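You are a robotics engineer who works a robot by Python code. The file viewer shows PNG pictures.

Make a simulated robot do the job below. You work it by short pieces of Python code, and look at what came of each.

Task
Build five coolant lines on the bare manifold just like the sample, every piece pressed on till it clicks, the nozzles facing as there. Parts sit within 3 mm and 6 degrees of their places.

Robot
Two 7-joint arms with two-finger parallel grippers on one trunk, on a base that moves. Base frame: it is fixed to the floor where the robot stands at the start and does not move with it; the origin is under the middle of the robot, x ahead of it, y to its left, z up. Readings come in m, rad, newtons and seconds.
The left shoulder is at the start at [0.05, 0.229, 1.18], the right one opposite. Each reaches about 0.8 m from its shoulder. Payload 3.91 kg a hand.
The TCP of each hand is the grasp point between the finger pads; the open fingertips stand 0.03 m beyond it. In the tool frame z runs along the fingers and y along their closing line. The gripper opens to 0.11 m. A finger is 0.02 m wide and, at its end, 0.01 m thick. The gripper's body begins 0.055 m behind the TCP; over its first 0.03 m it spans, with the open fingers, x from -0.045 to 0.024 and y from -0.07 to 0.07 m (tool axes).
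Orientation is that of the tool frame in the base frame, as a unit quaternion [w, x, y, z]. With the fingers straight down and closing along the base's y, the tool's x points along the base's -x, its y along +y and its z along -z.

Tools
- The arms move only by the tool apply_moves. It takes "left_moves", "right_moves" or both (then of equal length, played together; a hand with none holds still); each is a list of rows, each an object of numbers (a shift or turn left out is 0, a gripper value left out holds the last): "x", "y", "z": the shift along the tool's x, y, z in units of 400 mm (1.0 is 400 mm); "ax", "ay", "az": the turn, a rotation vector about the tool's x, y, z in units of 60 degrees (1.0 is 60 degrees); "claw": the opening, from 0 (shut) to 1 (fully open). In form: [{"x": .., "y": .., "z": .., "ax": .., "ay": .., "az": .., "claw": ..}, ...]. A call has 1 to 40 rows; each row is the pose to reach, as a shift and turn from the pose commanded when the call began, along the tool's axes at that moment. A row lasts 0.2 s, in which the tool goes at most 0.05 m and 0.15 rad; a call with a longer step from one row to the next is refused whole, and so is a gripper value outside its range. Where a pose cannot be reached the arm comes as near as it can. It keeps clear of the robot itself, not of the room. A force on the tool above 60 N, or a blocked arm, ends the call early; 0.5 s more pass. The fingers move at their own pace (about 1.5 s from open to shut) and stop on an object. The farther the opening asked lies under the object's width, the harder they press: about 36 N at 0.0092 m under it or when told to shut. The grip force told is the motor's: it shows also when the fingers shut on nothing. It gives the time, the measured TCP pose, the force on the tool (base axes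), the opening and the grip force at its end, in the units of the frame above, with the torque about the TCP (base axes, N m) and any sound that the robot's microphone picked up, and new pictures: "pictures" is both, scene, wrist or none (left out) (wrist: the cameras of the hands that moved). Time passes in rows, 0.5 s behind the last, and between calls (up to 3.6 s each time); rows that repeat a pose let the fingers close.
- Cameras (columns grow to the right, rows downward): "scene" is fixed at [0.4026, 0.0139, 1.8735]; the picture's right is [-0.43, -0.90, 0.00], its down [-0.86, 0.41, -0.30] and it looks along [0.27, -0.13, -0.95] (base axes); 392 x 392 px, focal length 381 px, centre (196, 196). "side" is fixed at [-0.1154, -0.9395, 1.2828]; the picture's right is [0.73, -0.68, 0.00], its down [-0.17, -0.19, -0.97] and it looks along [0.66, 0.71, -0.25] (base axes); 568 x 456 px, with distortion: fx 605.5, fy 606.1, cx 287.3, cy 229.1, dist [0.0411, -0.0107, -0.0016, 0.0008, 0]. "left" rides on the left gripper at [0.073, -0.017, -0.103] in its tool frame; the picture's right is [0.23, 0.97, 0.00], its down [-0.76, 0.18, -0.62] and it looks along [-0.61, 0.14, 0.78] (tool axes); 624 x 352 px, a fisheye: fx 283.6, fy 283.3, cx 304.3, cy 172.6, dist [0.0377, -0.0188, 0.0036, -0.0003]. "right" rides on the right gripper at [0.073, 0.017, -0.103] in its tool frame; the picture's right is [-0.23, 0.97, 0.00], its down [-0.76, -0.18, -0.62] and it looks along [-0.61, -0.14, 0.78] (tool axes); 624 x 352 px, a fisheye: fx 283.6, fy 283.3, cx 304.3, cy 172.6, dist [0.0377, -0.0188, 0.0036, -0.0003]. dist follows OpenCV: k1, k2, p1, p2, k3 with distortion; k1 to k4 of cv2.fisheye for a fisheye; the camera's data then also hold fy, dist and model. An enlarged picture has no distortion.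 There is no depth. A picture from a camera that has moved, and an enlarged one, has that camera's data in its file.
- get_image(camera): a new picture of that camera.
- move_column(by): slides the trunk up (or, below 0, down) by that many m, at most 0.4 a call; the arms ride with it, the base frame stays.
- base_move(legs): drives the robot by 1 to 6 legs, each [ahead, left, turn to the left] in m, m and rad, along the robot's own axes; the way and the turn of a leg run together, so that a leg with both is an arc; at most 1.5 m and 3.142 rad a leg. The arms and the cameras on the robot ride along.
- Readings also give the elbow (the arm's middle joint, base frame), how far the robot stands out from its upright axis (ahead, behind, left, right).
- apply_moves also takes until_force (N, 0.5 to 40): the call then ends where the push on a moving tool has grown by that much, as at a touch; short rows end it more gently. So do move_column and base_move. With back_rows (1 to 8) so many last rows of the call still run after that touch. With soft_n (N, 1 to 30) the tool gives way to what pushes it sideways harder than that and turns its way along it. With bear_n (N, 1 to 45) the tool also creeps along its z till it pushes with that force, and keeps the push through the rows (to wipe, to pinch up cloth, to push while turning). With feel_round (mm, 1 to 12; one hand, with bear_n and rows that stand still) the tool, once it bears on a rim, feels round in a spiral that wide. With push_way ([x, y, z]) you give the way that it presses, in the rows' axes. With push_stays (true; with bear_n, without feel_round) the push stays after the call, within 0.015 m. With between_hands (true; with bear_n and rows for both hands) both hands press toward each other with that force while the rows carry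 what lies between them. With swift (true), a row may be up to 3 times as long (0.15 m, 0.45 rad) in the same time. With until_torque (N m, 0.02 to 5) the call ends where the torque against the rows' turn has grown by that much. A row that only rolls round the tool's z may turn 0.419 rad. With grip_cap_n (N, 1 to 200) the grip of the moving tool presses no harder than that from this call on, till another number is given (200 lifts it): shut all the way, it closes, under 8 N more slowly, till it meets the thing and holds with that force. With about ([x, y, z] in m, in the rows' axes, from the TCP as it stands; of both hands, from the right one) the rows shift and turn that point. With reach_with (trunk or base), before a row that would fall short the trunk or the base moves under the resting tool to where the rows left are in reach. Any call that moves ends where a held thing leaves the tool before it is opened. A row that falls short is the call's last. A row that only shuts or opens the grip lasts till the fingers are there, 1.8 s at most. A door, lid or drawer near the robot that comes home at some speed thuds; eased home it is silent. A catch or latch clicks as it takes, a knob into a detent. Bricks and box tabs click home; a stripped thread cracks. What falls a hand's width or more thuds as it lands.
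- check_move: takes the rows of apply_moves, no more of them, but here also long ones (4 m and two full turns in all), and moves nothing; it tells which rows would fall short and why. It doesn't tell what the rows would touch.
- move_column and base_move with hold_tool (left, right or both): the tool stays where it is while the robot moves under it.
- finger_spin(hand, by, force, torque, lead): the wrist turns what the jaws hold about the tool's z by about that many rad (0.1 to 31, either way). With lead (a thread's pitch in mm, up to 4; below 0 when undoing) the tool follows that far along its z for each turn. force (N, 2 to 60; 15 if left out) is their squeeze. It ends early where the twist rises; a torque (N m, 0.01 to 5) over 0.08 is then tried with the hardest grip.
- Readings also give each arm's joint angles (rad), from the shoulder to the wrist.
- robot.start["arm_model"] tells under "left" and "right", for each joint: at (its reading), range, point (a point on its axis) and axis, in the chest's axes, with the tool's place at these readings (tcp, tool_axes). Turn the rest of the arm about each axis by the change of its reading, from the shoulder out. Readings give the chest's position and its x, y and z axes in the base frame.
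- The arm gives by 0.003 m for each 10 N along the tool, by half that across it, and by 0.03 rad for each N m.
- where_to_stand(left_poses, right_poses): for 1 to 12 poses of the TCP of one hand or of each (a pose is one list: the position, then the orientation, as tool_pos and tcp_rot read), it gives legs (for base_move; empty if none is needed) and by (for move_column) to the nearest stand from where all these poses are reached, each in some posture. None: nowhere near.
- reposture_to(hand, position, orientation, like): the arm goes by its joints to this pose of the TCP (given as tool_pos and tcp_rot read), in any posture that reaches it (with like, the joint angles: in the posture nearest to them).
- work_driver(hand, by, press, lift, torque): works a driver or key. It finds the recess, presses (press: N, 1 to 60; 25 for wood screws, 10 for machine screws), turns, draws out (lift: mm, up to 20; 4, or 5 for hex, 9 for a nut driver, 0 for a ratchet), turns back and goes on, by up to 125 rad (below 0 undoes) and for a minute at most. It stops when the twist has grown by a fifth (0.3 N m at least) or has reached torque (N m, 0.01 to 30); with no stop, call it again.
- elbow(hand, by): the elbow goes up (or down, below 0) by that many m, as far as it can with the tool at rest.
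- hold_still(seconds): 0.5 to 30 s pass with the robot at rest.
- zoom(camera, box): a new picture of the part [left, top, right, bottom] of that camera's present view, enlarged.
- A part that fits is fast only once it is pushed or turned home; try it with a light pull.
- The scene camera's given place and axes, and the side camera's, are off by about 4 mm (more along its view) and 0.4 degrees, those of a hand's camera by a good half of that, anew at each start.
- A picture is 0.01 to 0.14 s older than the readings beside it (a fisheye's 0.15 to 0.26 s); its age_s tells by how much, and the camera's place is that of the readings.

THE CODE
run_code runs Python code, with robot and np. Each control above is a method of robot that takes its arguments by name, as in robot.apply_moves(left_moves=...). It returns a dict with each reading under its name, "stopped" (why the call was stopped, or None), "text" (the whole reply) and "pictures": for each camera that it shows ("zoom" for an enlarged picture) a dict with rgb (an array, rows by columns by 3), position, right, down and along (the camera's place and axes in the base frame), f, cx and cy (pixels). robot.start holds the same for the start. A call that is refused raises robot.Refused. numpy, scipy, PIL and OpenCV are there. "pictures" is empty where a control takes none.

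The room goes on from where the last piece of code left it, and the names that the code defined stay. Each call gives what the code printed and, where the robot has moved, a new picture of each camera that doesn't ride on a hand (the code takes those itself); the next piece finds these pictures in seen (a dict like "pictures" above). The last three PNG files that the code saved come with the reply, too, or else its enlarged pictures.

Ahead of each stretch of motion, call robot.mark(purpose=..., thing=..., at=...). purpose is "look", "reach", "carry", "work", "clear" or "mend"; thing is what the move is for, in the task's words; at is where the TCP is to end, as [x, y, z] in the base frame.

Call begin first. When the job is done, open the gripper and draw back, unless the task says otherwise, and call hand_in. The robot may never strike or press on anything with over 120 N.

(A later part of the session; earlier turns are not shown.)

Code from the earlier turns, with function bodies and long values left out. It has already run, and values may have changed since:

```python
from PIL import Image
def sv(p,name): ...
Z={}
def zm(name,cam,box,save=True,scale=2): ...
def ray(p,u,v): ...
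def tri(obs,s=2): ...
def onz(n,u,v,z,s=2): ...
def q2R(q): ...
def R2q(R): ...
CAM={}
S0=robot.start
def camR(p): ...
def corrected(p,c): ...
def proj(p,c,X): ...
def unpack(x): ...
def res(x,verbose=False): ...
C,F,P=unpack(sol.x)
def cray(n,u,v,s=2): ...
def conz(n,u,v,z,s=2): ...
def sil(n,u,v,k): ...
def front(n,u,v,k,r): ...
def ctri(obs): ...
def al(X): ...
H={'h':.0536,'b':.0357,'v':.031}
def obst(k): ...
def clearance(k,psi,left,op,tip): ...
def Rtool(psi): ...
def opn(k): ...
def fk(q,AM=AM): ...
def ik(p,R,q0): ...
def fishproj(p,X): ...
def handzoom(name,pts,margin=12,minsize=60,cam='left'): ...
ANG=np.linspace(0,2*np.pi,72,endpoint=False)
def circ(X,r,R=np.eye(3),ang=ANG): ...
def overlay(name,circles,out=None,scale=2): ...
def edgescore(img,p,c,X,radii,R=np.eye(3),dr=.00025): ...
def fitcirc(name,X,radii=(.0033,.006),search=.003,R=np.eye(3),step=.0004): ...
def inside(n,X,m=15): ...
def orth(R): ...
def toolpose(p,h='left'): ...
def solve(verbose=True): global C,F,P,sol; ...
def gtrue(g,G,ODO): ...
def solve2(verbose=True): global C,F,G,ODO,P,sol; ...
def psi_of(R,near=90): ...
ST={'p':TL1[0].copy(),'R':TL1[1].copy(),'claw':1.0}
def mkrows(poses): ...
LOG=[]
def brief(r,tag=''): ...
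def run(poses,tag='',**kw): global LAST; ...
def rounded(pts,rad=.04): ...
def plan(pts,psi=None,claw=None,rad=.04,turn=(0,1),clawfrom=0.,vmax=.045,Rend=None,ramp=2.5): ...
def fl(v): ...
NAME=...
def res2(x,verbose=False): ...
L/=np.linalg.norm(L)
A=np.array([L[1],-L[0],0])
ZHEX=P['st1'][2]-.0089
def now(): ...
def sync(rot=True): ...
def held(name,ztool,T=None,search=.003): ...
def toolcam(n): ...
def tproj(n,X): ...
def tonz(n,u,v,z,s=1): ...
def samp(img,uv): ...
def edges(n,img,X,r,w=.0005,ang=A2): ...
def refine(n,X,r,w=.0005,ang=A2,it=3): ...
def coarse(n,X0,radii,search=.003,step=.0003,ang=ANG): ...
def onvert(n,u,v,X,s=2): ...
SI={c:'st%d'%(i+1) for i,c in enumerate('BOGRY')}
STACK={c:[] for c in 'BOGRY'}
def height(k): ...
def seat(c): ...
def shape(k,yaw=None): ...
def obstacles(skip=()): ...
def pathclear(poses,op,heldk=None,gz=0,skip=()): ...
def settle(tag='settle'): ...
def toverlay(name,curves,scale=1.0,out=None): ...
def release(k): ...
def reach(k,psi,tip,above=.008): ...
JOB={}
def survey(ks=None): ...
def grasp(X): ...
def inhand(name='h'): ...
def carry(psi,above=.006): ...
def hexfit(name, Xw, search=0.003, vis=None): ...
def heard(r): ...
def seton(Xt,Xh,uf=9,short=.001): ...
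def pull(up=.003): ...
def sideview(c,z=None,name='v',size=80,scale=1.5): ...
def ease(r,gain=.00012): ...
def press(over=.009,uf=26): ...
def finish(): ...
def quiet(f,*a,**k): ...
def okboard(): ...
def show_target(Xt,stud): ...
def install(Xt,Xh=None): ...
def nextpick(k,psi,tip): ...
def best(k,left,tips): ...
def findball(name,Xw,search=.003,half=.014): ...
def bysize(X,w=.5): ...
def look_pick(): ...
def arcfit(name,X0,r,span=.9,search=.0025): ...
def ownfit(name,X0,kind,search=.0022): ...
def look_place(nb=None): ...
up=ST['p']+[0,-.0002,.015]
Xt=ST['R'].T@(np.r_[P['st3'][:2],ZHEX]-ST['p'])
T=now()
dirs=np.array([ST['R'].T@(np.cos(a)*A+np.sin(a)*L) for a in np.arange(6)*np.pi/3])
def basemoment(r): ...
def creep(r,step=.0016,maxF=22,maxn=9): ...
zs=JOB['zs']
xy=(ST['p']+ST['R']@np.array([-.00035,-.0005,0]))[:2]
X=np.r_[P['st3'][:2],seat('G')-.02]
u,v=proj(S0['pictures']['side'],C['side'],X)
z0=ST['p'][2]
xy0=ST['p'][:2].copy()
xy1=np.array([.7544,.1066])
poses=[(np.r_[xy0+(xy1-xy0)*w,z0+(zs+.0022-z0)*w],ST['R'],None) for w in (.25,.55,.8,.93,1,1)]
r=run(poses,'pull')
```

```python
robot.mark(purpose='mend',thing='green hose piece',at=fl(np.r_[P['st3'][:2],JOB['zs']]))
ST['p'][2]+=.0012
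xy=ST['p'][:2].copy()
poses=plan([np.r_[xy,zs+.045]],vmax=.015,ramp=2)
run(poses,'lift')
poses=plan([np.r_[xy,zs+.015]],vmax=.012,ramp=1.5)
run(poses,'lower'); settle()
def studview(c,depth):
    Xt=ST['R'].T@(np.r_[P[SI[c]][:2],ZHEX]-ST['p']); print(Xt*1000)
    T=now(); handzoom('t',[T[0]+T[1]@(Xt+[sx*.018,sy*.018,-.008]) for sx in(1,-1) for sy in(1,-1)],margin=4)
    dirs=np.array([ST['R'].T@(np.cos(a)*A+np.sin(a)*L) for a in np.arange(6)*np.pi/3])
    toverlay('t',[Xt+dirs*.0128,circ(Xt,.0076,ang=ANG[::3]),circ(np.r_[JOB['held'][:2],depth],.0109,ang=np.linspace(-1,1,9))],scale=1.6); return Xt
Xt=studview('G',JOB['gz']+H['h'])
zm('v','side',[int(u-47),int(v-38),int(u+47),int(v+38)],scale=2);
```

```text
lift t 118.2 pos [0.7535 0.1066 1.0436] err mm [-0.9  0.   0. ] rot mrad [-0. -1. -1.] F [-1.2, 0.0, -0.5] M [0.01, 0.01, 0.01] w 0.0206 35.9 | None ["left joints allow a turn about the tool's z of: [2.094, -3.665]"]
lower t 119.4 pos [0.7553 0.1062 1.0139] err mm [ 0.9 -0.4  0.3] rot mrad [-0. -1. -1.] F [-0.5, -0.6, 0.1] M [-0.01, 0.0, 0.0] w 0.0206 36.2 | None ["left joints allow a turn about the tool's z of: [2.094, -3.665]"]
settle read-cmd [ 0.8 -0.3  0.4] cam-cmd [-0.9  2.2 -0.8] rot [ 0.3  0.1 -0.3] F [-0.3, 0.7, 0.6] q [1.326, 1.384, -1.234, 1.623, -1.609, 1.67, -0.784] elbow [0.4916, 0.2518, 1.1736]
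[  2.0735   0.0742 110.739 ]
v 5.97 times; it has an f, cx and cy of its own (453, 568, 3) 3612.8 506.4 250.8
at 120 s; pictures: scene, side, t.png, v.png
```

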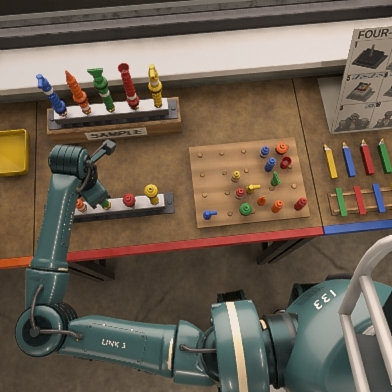

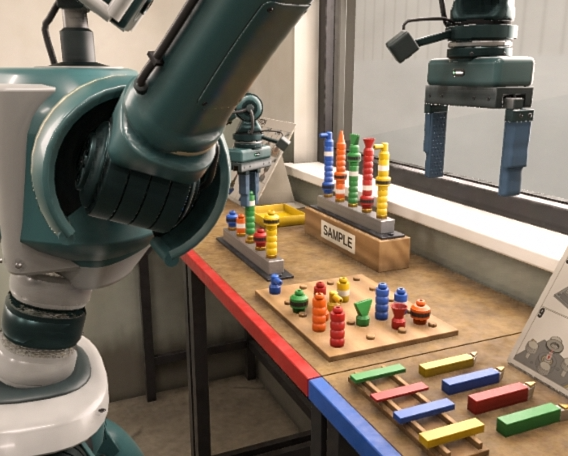

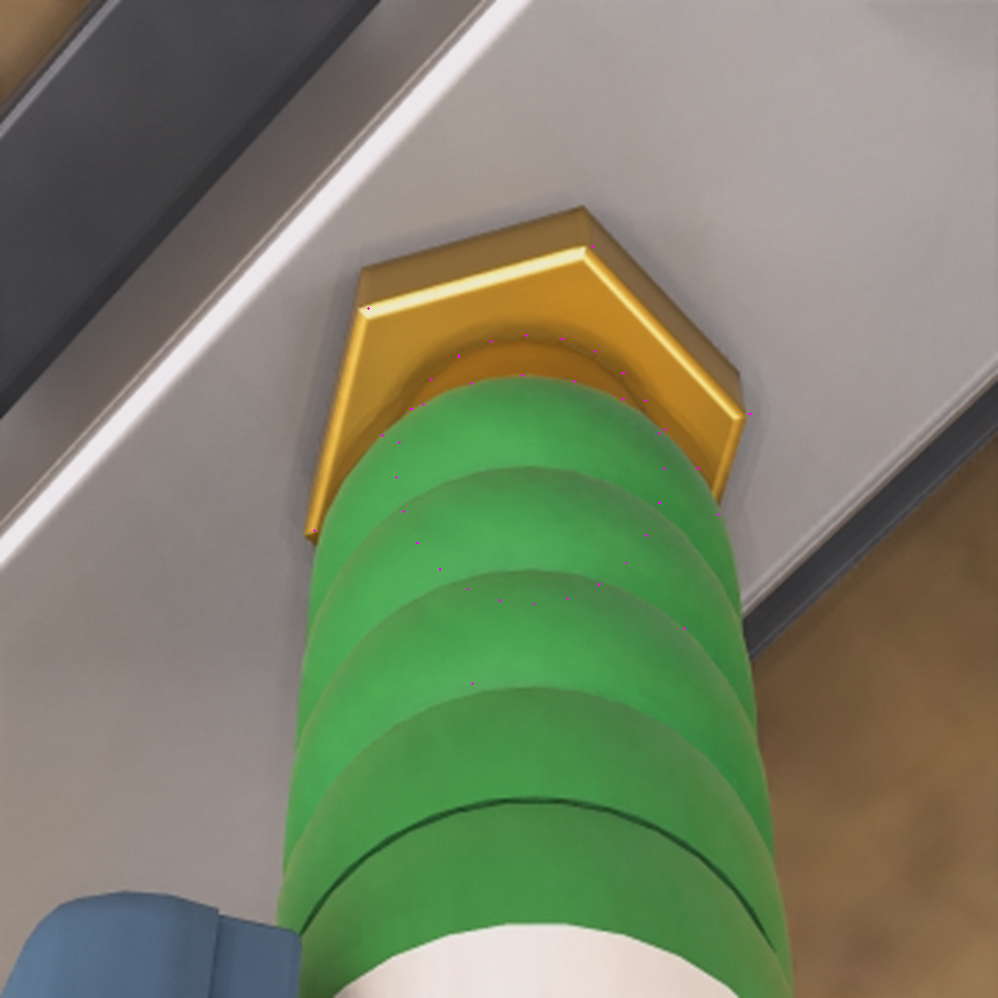

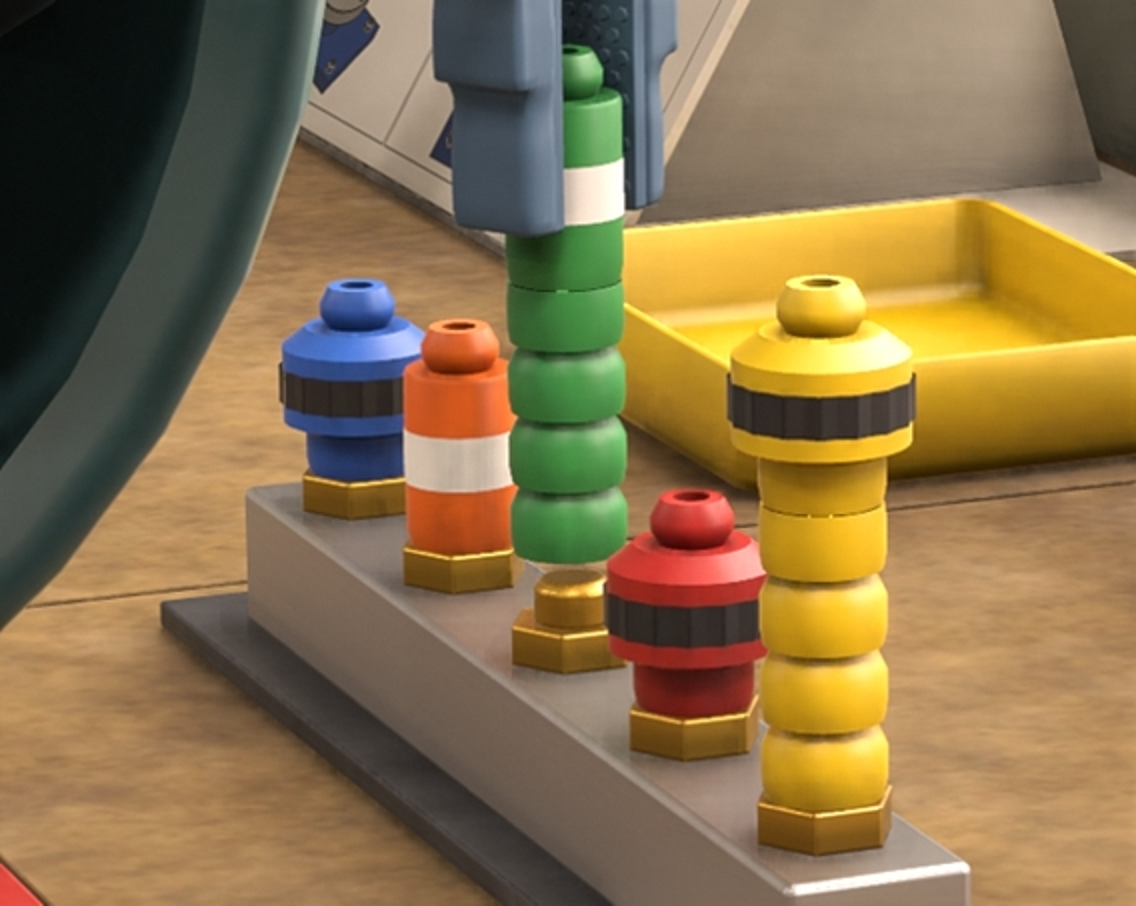

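```python
xy=(ST['p']+ST['R']@np.array([.0004,-.00035,0]))[:2]
poses=[(np.r_[xy,z],ST['R'],None) for z in np.linspace(ST['p'][2],zs-.004,9)[1:]]
r=run(poses,'press',until_force=20); print('   base moment',basemoment(r).round(2))
r=creep(r,step=.003,maxF=15)
zm('v','side',[int(u-47),int(v-38),int(u+47),int(v+38)],scale=2);
```

```text
press t 121.8 pos [0.7536 0.1065 0.9996] err mm [-1.2 -0.5  5. ] rot mrad [-1. -3. -1.] F [-1.7, 0.2, 8.9] M [0.0, 0.09, -0.01] w 0.0206 36.4 | None ["left joints allow a turn about the tool's z of: [2.094, -3.665]"]
   base moment [-0.02 -0.07]
creep t 122.3 pos [0.7532 0.1066 0.9996] err mm [-1.4 -0.4  8. ] rot mrad [-7. -6.  1.] F [-0.9, -1.0, 15.5] M [-0.06, 0.11, 0.01] w 0.0206 35.8 | None ["left joints allow a turn about the tool's z of: [2.094, -3.665]"]
   base moment [0.04 0.02] cmd-zs -7.0
v 5.97 times; it has an f, cx and cy of its own (453, 568, 3) 3612.8 506.4 250.8
at 122 s; pictures: scene, side, v.png
```

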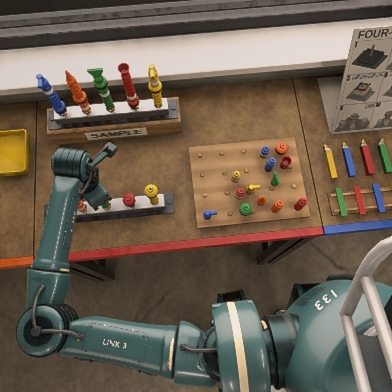

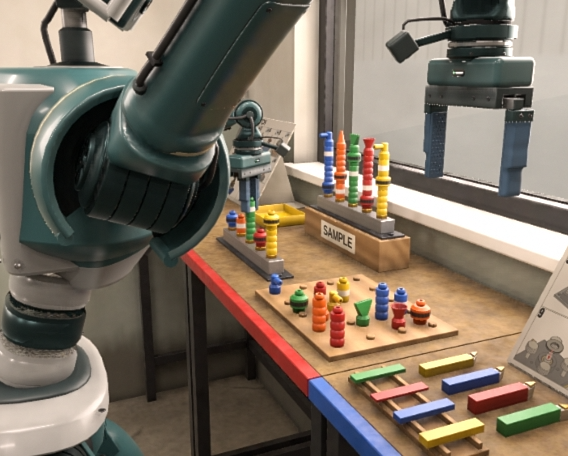

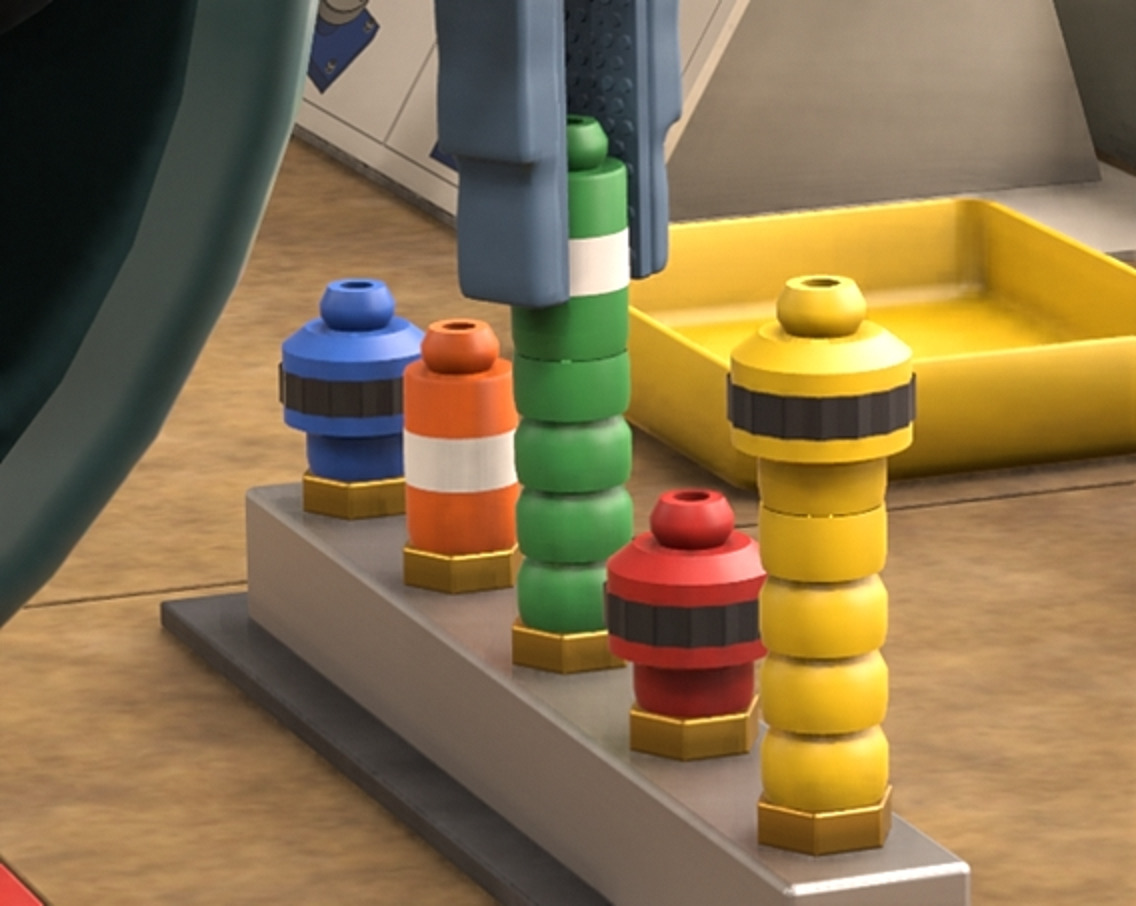

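```python
gz2=.054; zs2=ZHEX+gz2+.0005
robot.mark(purpose='mend',thing='green hose piece',at=fl(np.r_[P['st3'][:2],zs2]))
xy=ST['p'][:2].copy()
poses=[(np.r_[xy,zs-.003],ST['R'],None),(np.r_[xy,zs+.0003],ST['R'],None),(np.r_[xy,zs+.0003],ST['R'],None),(np.r_[xy,zs+.0003],ST['R'],.031/.11)]
r=run(poses,'open')
poses=plan([np.r_[xy,zs2]],vmax=.015,ramp=2); print(pathclear(poses,.031,skip=('G',)))
poses+=[(poses[-1][0],poses[-1][1],None),(poses[-1][0],poses[-1][1],0.0)]
r=run(poses,'regrip'); JOB['zs']=zs2
zm('v','side',[int(u-47),int(v-38),int(u+47),int(v+38)],scale=2);
```

```text
open t 123.3 pos [0.7554 0.1071 0.9991] err mm [0.8 0.1 0.2] rot mrad [ 3. -1. -1.] F [-0.1, -0.7, 0.1] M [0.01, 0.01, -0.01] w 0.0307 0.1 | None ["left joints allow a turn about the tool's z of: [2.094, -3.665]"]
(0.0303, 'Rv', 'row', 3, 'item', 0)
regrip t 125.2 pos [0.7546 0.1055 0.9569] err mm [ 0.  -1.5 -0.3] rot mrad [ 4.  0. -4.] F [-1.7, -0.8, 0.4] M [0.0, 0.12, -0.02] w 0.022 35.4 | None ["left joints allow a turn about the tool's z of: [2.094, -3.665]"]
v 5.97 times; it has an f, cx and cy of its own (453, 568, 3) 3612.8 506.4 250.8
at 125 s; pictures: scene, side, v.png
```

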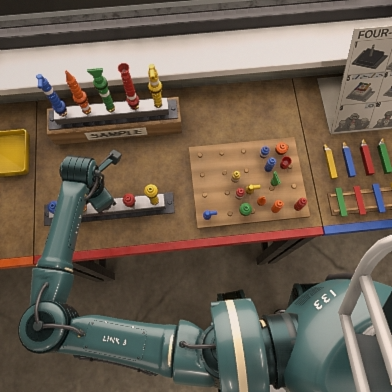

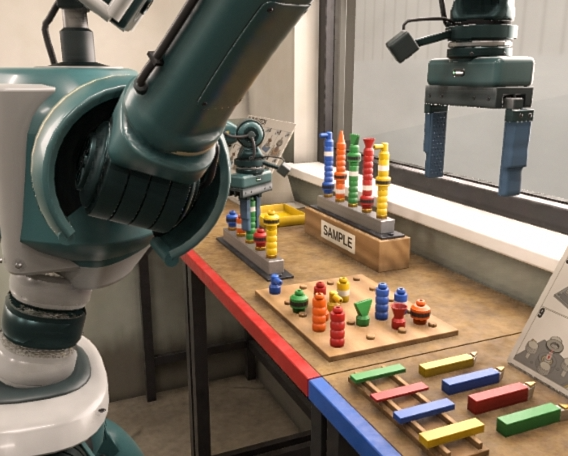

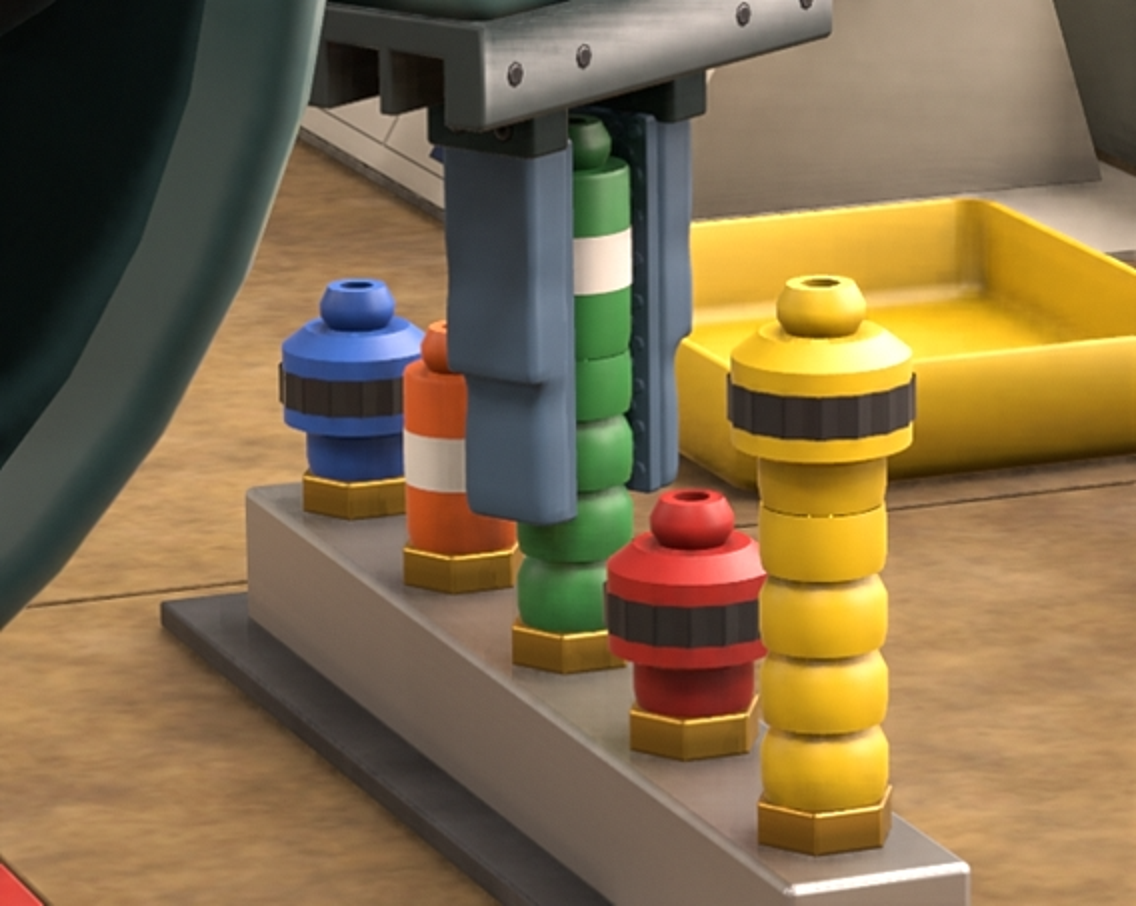

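```python
xy=ST['p'][:2]+[-.0004,-.0001]
poses=[(np.r_[xy,z],ST['R'],None) for z in (zs2-.002,zs2-.004)]
r=run(poses,'press'); print('   base moment',basemoment(r).round(2))
r=creep(r,step=.003,maxF=24)
```

```text
press t 125.7 pos [0.7543 0.1055 0.9569] err mm [ 0.1 -1.4  3.7] rot mrad [ 1. -3. -1.] F [-0.4, 0.8, 7.5] M [0.0, 0.0, 0.01] w 0.0217 35.1 | None ["left joints allow a turn about the tool's z of: [2.094, -3.665]"]
   base moment [-0.04 -0.02]
creep t 126.2 pos [0.7542 0.1053 0.9569] err mm [ 0.  -1.6  6.7] rot mrad [ 5. -8. -1.] F [-0.3, 2.2, 13.0] M [0.12, 0.07, 0.01] w 0.0217 35.8 | None ["left joints allow a turn about the tool's z of: [2.094, -3.665]"]
   base moment [0.   0.05] cmd-zs -7.0
creep t 126.6 pos [0.7541 0.1054 0.9568] err mm [-0.  -1.8  9.6] rot mrad [ 5. -8. -1.] F [-0.6, 1.6, 19.5] M [0.1, 0.19, 0.03] w 0.0217 36.1 | None ["left joints allow a turn about the tool's z of: [2.094, -3.665]"]
   base moment [0.01 0.16] cmd-zs -10.0
creep t 127.0 pos [0.7541 0.1054 0.9568] err mm [ 0.  -2.  12.6] rot mrad [  2. -11.  -1.] F [-1.6, 1.5, 22.2] M [0.09, 0.19, -0.03] w 0.0217 35.9 | None ["left joints allow a turn about the tool's z of: [2.094, -3.665]"]
   base moment [0.01 0.1 ] cmd-zs -13.0
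creep t 127.5 pos [0.7542 0.1054 0.9568] err mm [ 0.3 -2.2 15.6] rot mrad [  1. -13.  -1.] F [-2.5, 0.7, 27.7] M [0.08, 0.25, -0.03] w 0.022 35.3 | None ["left joints allow a turn about the tool's z of: [2.094, -3.665]"]
   base moment [0.04 0.11] cmd-zs -16.0
at 128 s; pictures: scene, side
```

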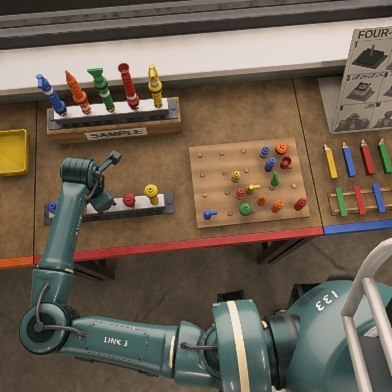

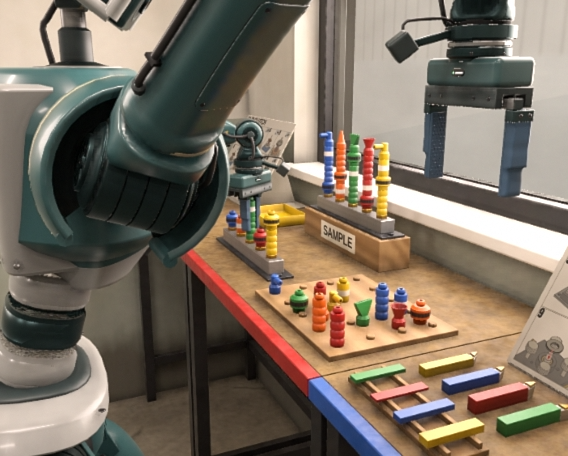

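```python
z0=ST['p'][2]; xy0=ST['p'][:2].copy(); xy1=np.array([.7543,.1068])
poses=[(np.r_[xy0+(xy1-xy0)*w,z0+(zs2+.002-z0)*w],ST['R'],None) for w in (.25,.55,.8,.93,1)]
r=run(poses,'pull')
if r['left_wrist_force'][2]>-2:
    run(plan([np.r_[xy1,zs2+.030]],vmax=.012,ramp=1.5),'lift')
    run(plan([np.r_[xy1,zs2+.015]],vmax=.008,ramp=1.5),'lower'); settle()
    Xt=studview('G',gz2+.0005)
zm('v','side',[int(u-47),int(v-38),int(u+47),int(v+38)],scale=2);
```

```text
pull t 128.7 pos [0.7544 0.1061 0.9581] err mm [ 0.1 -0.7 -1.1] rot mrad [ 0. -4. -2.] F [2.1, -1.2, 0.0] M [-0.04, -0.1, -0.02] w 0.0219 35.6 | None ["left joints allow a turn about the tool's z of: [2.094, -3.665]"]
lift t 129.9 pos [0.7545 0.1051 0.9898] err mm [ 0.2 -1.7  2.6] rot mrad [ 4.  0. -1.] F [0.6, -0.2, 0.2] M [-0.05, 0.03, 0.0] w 0.0219 35.7 | None ["left joints allow a turn about the tool's z of: [2.094, -3.665]"]
lower t 130.8 pos [0.7545 0.1059 0.974 ] err mm [ 0.2 -0.9  1.8] rot mrad [ 4.  0. -1.] F [0.2, 0.3, -0.6] M [-0.03, 0.01, 0.04] w 0.0219 36.4 | None ["left joints allow a turn about the tool's z of: [2.094, -3.665]"]
settle read-cmd [ 0.2 -0.9  1.7] cam-cmd [-1.4 -0.3  0.7] rot [ 5.6  0.8 -0.3] F [-0.4, 0.2, -0.2] q [1.227, 1.377, -1.244, 1.621, -1.639, 1.566, -0.78] elbow [0.4938, 0.2537, 1.1669]
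[ 1.3858 -0.5461 70.4099]
v 5.97 times; it has an f, cx and cy of its own (453, 568, 3) 3612.8 506.4 250.8
at 131 s; pictures: scene, side, t.png, v.png
```

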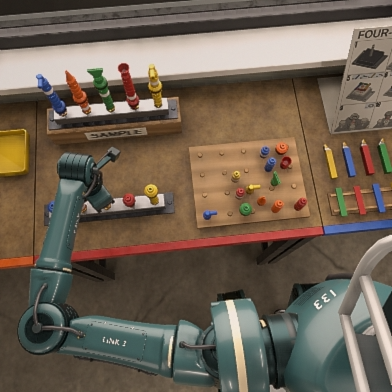

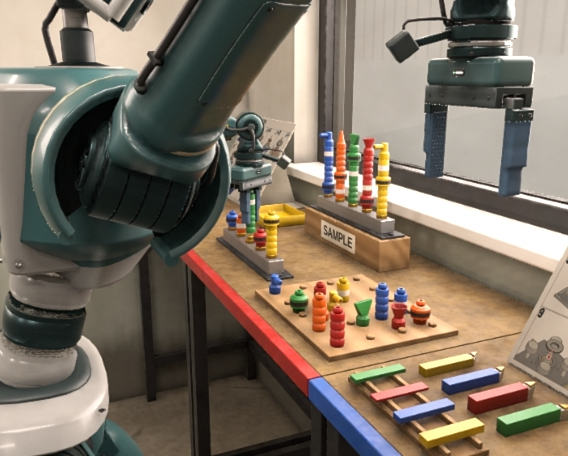

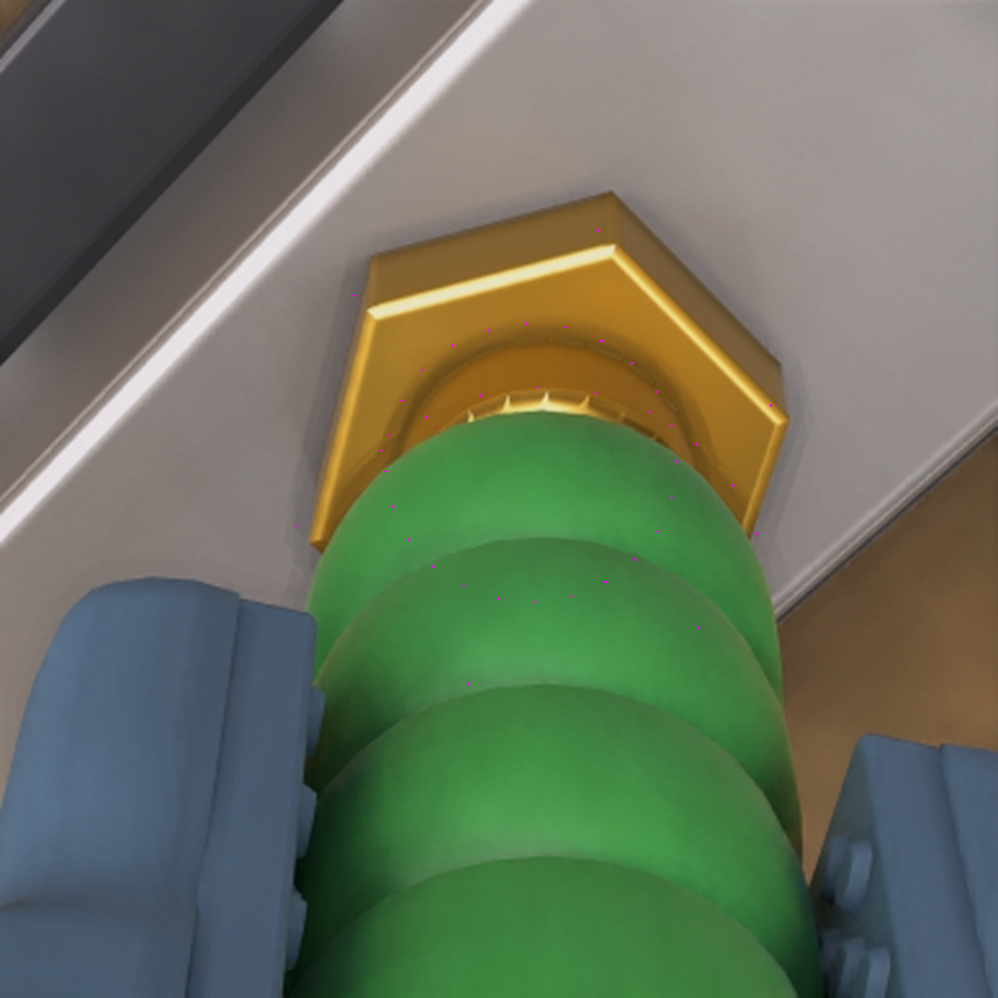

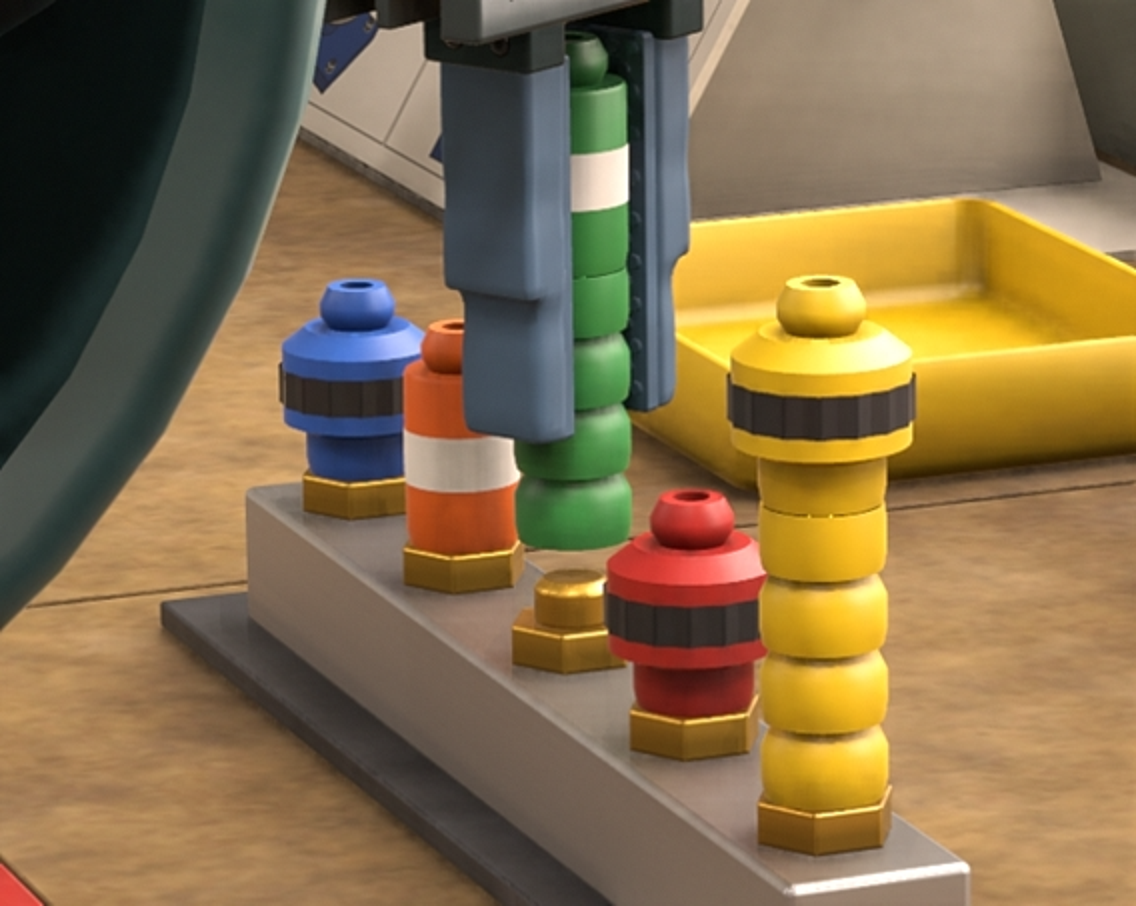

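```python
xy=(ST['p']+ST['R']@np.array([.0003,.0002,0]))[:2]
poses=[(np.r_[xy,z],ST['R'],None) for z in np.linspace(ST['p'][2],zs2+.0005,8)[1:]]
r=run(poses,'set on',until_force=12); print('   base moment',basemoment(r).round(2))
zm('v1','side',[int(u-47),int(v-38),int(u+47),int(v+38)],scale=2);
r=creep(r,step=.003,maxF=15)
zm('v','side',[int(u-47),int(v-38),int(u+47),int(v+38)],scale=2);
```

```text
set on t 133.0 pos [0.7539 0.1057 0.9581] err mm [ 0.2 -0.3  0.4] rot mrad [ 0. -1. -1.] F [-0.3, -1.0, 0.7] M [-0.08, -0.04, -0.01] w 0.0219 36.3 | None ["left joints allow a turn about the tool's z of: [2.094, -3.665]"]
   base moment [-0.03 -0.06]
v1 5.97 times; it has an f, cx and cy of its own (453, 568, 3) 3612.8 506.4 250.8
creep t 133.5 pos [0.7539 0.1057 0.9582] err mm [ 0.2 -0.3  3.5] rot mrad [ 0. -1. -1.] F [-0.7, -0.8, 5.2] M [0.01, 0.05, -0.02] w 0.0219 36.3 | None ["left joints allow a turn about the tool's z of: [2.094, -3.665]", 'heard: snap']
   base moment [0.05 0.01] cmd-zs -2.5
v 5.97 times; it has an f, cx and cy of its own (453, 568, 3) 3612.8 506.4 250.8
at 134 s; pictures: scene, side, v1.png, v.png
```

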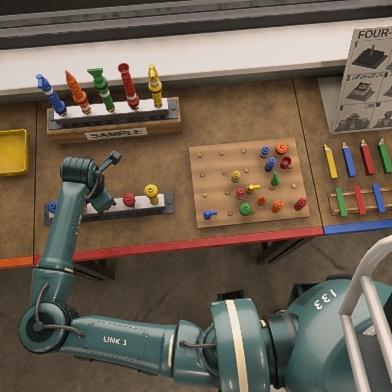

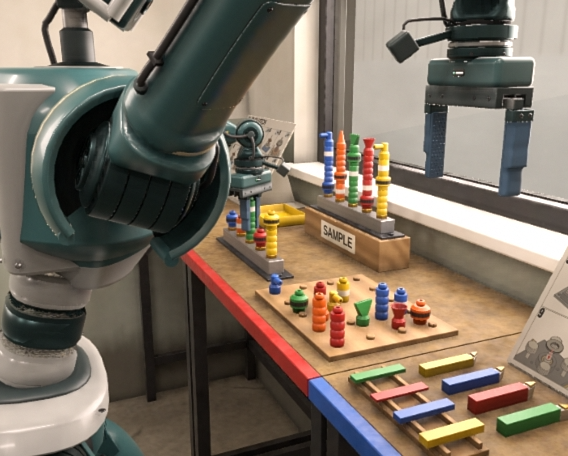

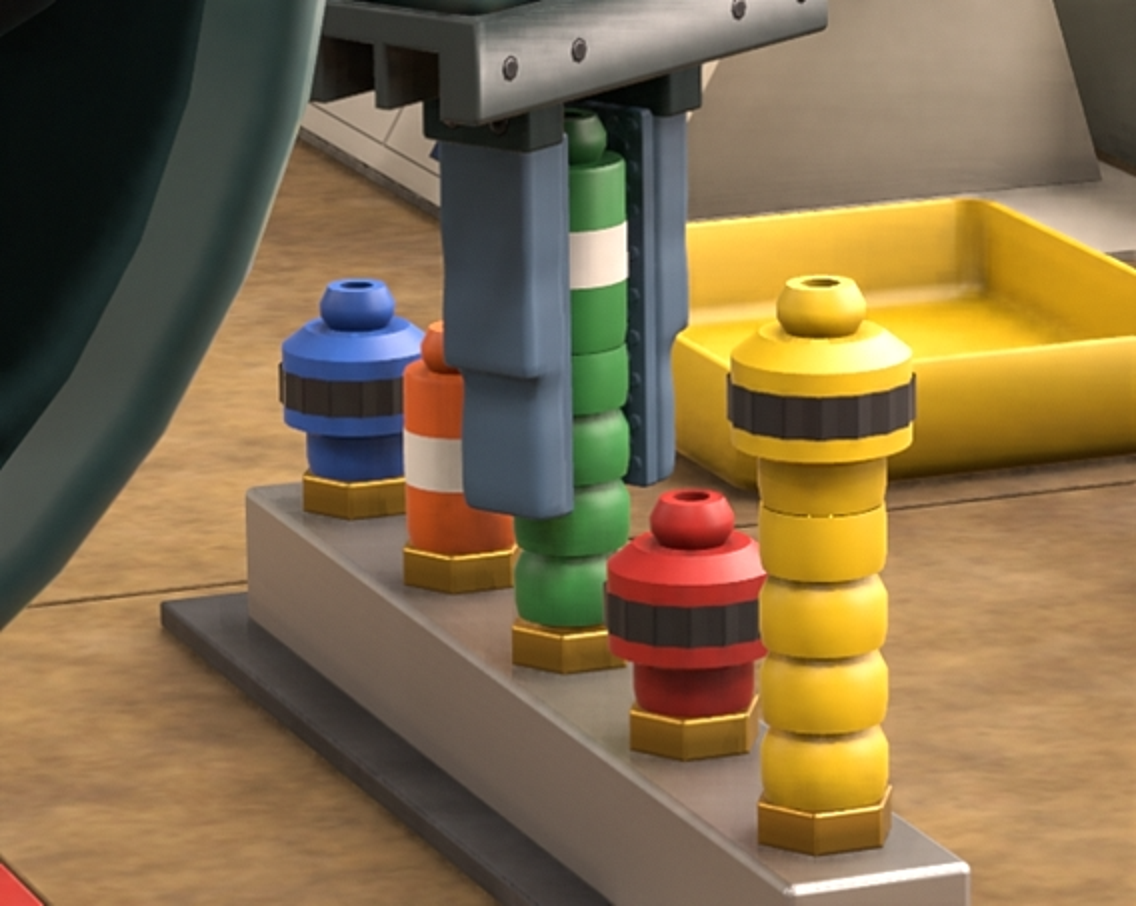

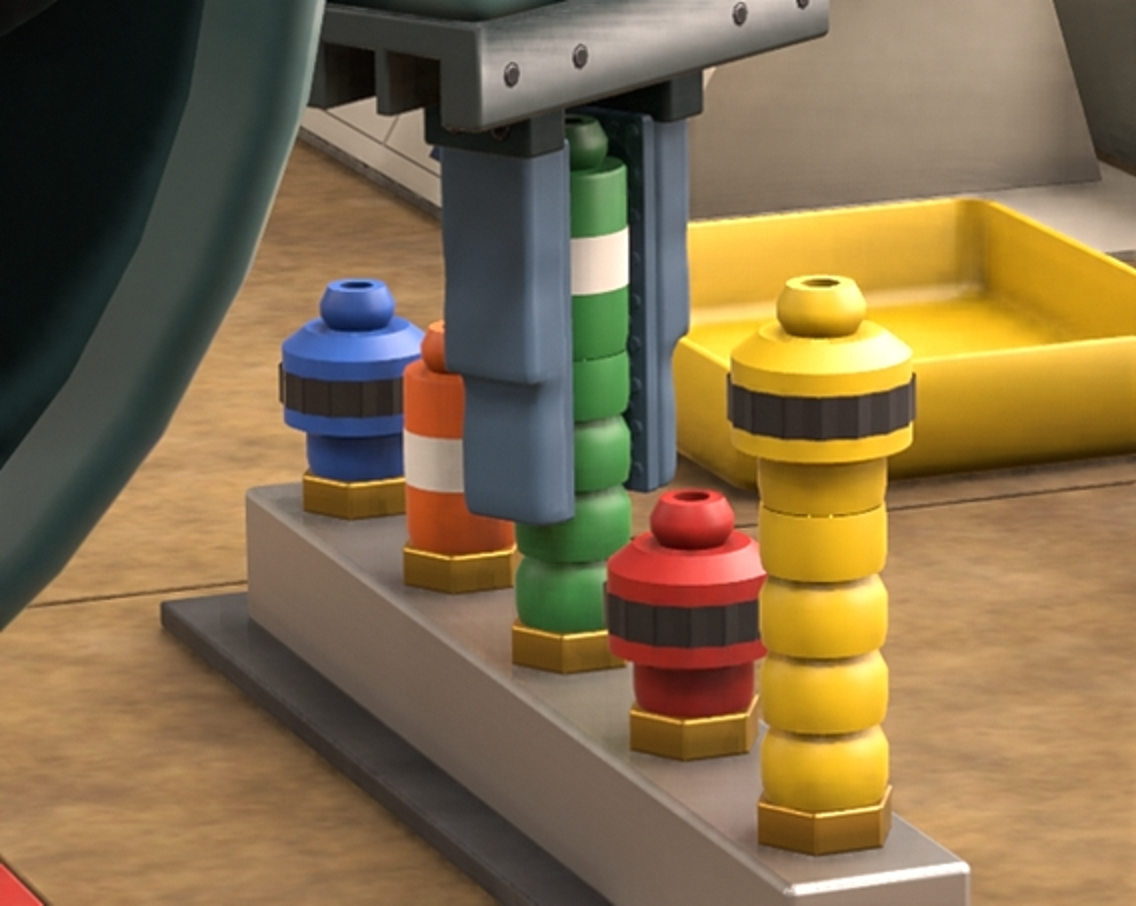

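```python
poses=[(np.r_[ST['p'][:2],z],ST['R'],None) for z in (zs2,zs2+.0018,zs2+.0025)]
r=run(poses,'pull'); print(basemoment(r).round(2))
zm('v','side',[int(u-47),int(v-38),int(u+47),int(v+38)],scale=2);
```

```text
pull t 134.2 pos [0.7539 0.1057 0.9582] err mm [ 0.2 -0.3 -1.5] rot mrad [ 2.  0. -1.] F [0.8, -0.7, -2.3] M [-0.02, -0.04, 0.03] w 0.0219 35.5 | None ["left joints allow a turn about the tool's z of: [2.094, -3.665]"]
[0.02 0.  ]
v 5.97 times; it has an f, cx and cy of its own (453, 568, 3) 3612.8 506.4 250.8
at 134 s; pictures: scene, side, v.png
```

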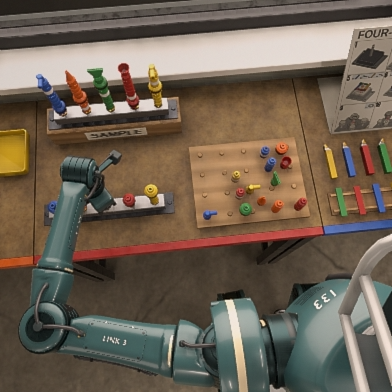

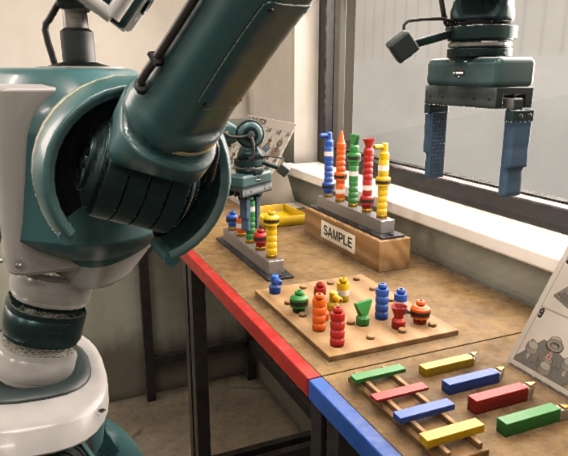

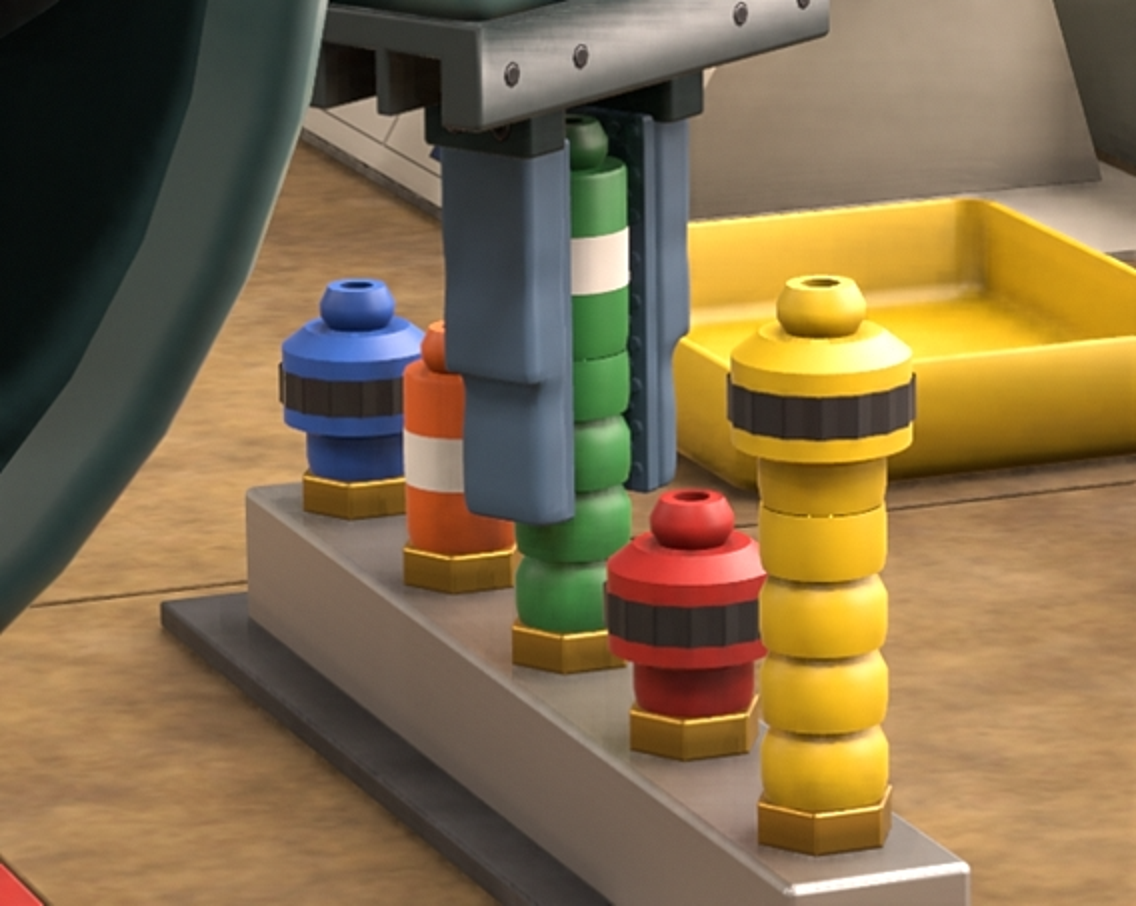

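```python
k=JOB['k']; STACK['G']=['Gh','Gb']
robot.mark(purpose='clear',thing=NAME[k],at=fl(ST['p']+[0,0,.083]))
run([(ST['p'].copy(),ST['R'],.035/.11)],'open')
r=robot.move_column(by=0.083); ST['p'][2]+=.083; brief(r,'column'); print(r['trunk travel left (down, up)'],r['left_elbow'])
bad=okboard(); assert 'Rb' not in bad
def opn(k): return .041 if k[1]=='v' else .036 if k=='Rn' else .030 if k in('Rb','Bh') else .031
reach('Rb',140,.012); X=look_pick()
```

```text
open t 134.8 pos [0.7538 0.1057 0.9587] err mm [ 0.1 -0.3 -1. ] rot mrad [-1. -0. -1.] F [-0.2, -0.4, -0.2] M [-0.02, 0.0, -0.04] w 0.0348 0.1 | None ["left joints allow a turn about the tool's z of: [2.094, -3.665]"]
column t 136.4 pos [0.7552 0.1056 1.0403] err mm [ 1.5 -0.4 -2.4] rot mrad [ 2.  0. -1.] F [0.6, 0.1, -0.2] M [-0.02, -0.01, 0.0] w 0.0348 0.1 | None []
[-0.49, 0.013] [0.4941, 0.2497, 1.2484]
changed or hidden: {}
reach Rb 12 rows; clearance (0.0108, 'Rb', 'row', 11, 'item', 1) every row is in reach
hover t 139.8 pos [ 0.6334 -0.2338  0.9523] err mm [ 0.8 -0.5  0.4] rot mrad [-1. -2. -4.] F [0.0, 0.3, 0.0] M [0.03, -0.01, 0.02] w 0.0298 0.1 | None ["left joints allow a turn about the tool's z of: [3.491, -2.793]"]
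settle read-cmd [ 0.9 -0.4  0.5] cam-cmd [-0.4 -0.3  1.1] rot [-0.2 -1.6 -1.6] F [0.5, 0.9, -1.3] q [1.131, 0.613, -1.436, 1.82, -1.951, 1.538, 0.49] elbow [0.6029, 0.065, 1.1576]
a2 tool mm [-0.43  0.03 38.53] vs expected [-0.1  -0.02] score 15.2 rin 3.495 (0.94) rout 6.060 (0.47) dz by size -0.73
at 140 s; pictures: scene, side, a.png
```

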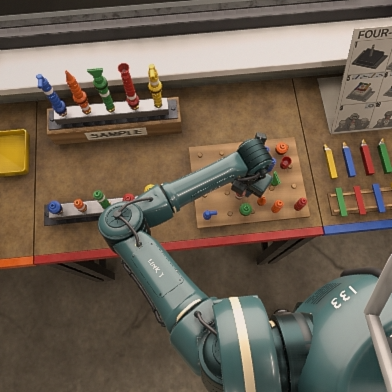

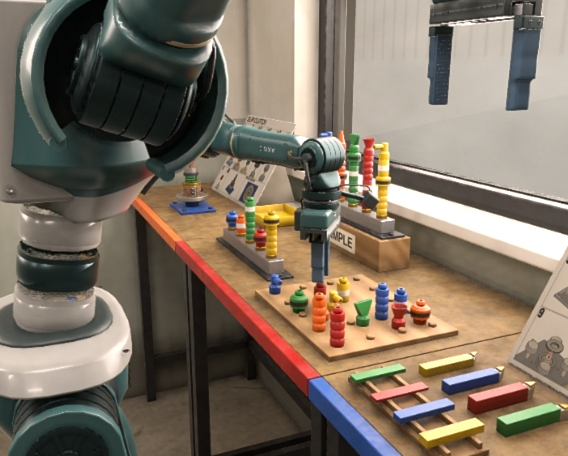

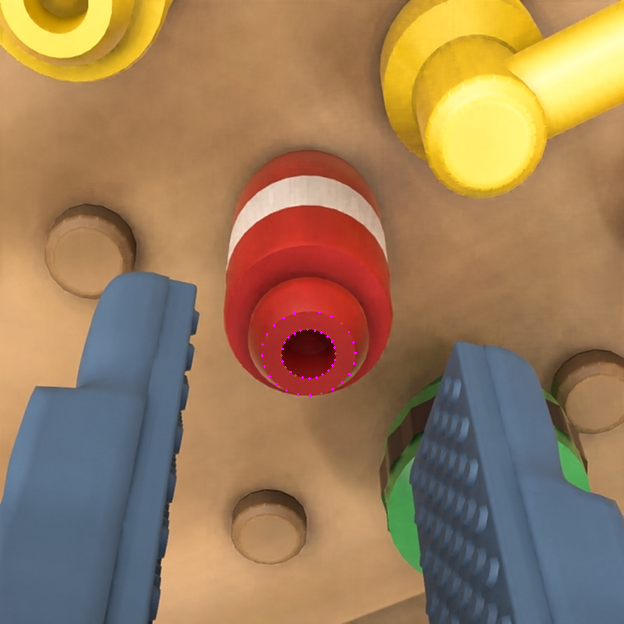

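```python
grasp(X); carry(135); Xt=look_place('Y'); print(Xt*1000,JOB['held']*1000)
def sv(c,z=None,scale=1.5):
    u,v=proj(S0['pictures']['side'],C['side'],np.r_[P[SI[c]][:2],z or seat(c)-.01]); Z['v']=robot.zoom(camera='side',box=[int(u-47),int(v-38),int(u+47),int(v+38)])['pictures']['zoom']; CAM['v']='side'
    im=Image.fromarray(Z['v']['rgb']); im.resize((int(im.width*scale),int(im.height*scale)),Image.BICUBIC).save('v.png')
sv('R')
```

```text
descent clearance (0.0035, 'Rb', 'row', 3, 'item', 1)
grasp t 142.0 pos [ 0.6325 -0.2354  0.91  ] err mm [-0.1 -2.1 -1.4] rot mrad [-1. -2. -4.] F [-0.6, 0.9, 1.1] M [-0.02, -0.02, -0.01] w 0.0211 35.5 | None ["left joints allow a turn about the tool's z of: [3.491, -3.142]"]
gz 0.0413 cam-cmd [ 1.8 -1.1 -1.3]
carry Rb 14 rows; clearance (0.0068, 'Yn', 'row', 0, 'item', 0) every row is in reach
carry t 145.2 pos [0.7334 0.0445 0.9883] err mm [ 0.3 -0.3 -1.6] rot mrad [ 2. -4.  2.] F [-0.1, 0.0, 0.4] M [-0.01, -0.01, -0.03] w 0.0209 36.0 | None ["left joints allow a turn about the tool's z of: [2.618, -3.316]"]
settle read-cmd [ 0.2 -0.4 -1.1] cam-cmd [-0.5  1.6 -2.8] rot [ 1.9 -3.4  2.4] F [-0.3, 0.2, 0.9] q [1.101, 1.297, -1.307, 1.733, -1.728, 1.401, -0.351] elbow [0.507, 0.2376, 1.2318]
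h tool mm [-1.17  0.06 -3.16] vs expected [-1.17  0.06] score 16.1 rin 3.512 (0.97) rout 6.032 (0.80) dz by size -0.51
n tool mm [45.91 46.2  -7.7 ] vs expected [0.57 1.2 ] score 22.3 rin 3.541 (0.96) rout 6.092 (0.72) dz by size -1.35
target by neighbour [ 1.06  1.37 54.78]
coarse [ 0.56  0.17 54.78] 23.9
arc [ 0.68  0.05 58.78] vs expected [ 0.12 -0.11] q 0.81
[ 0.87    0.71   54.7768] [-1.0587  0.0363 -3.3125]
at 146 s; pictures: scene, side, t.png, v.png
```

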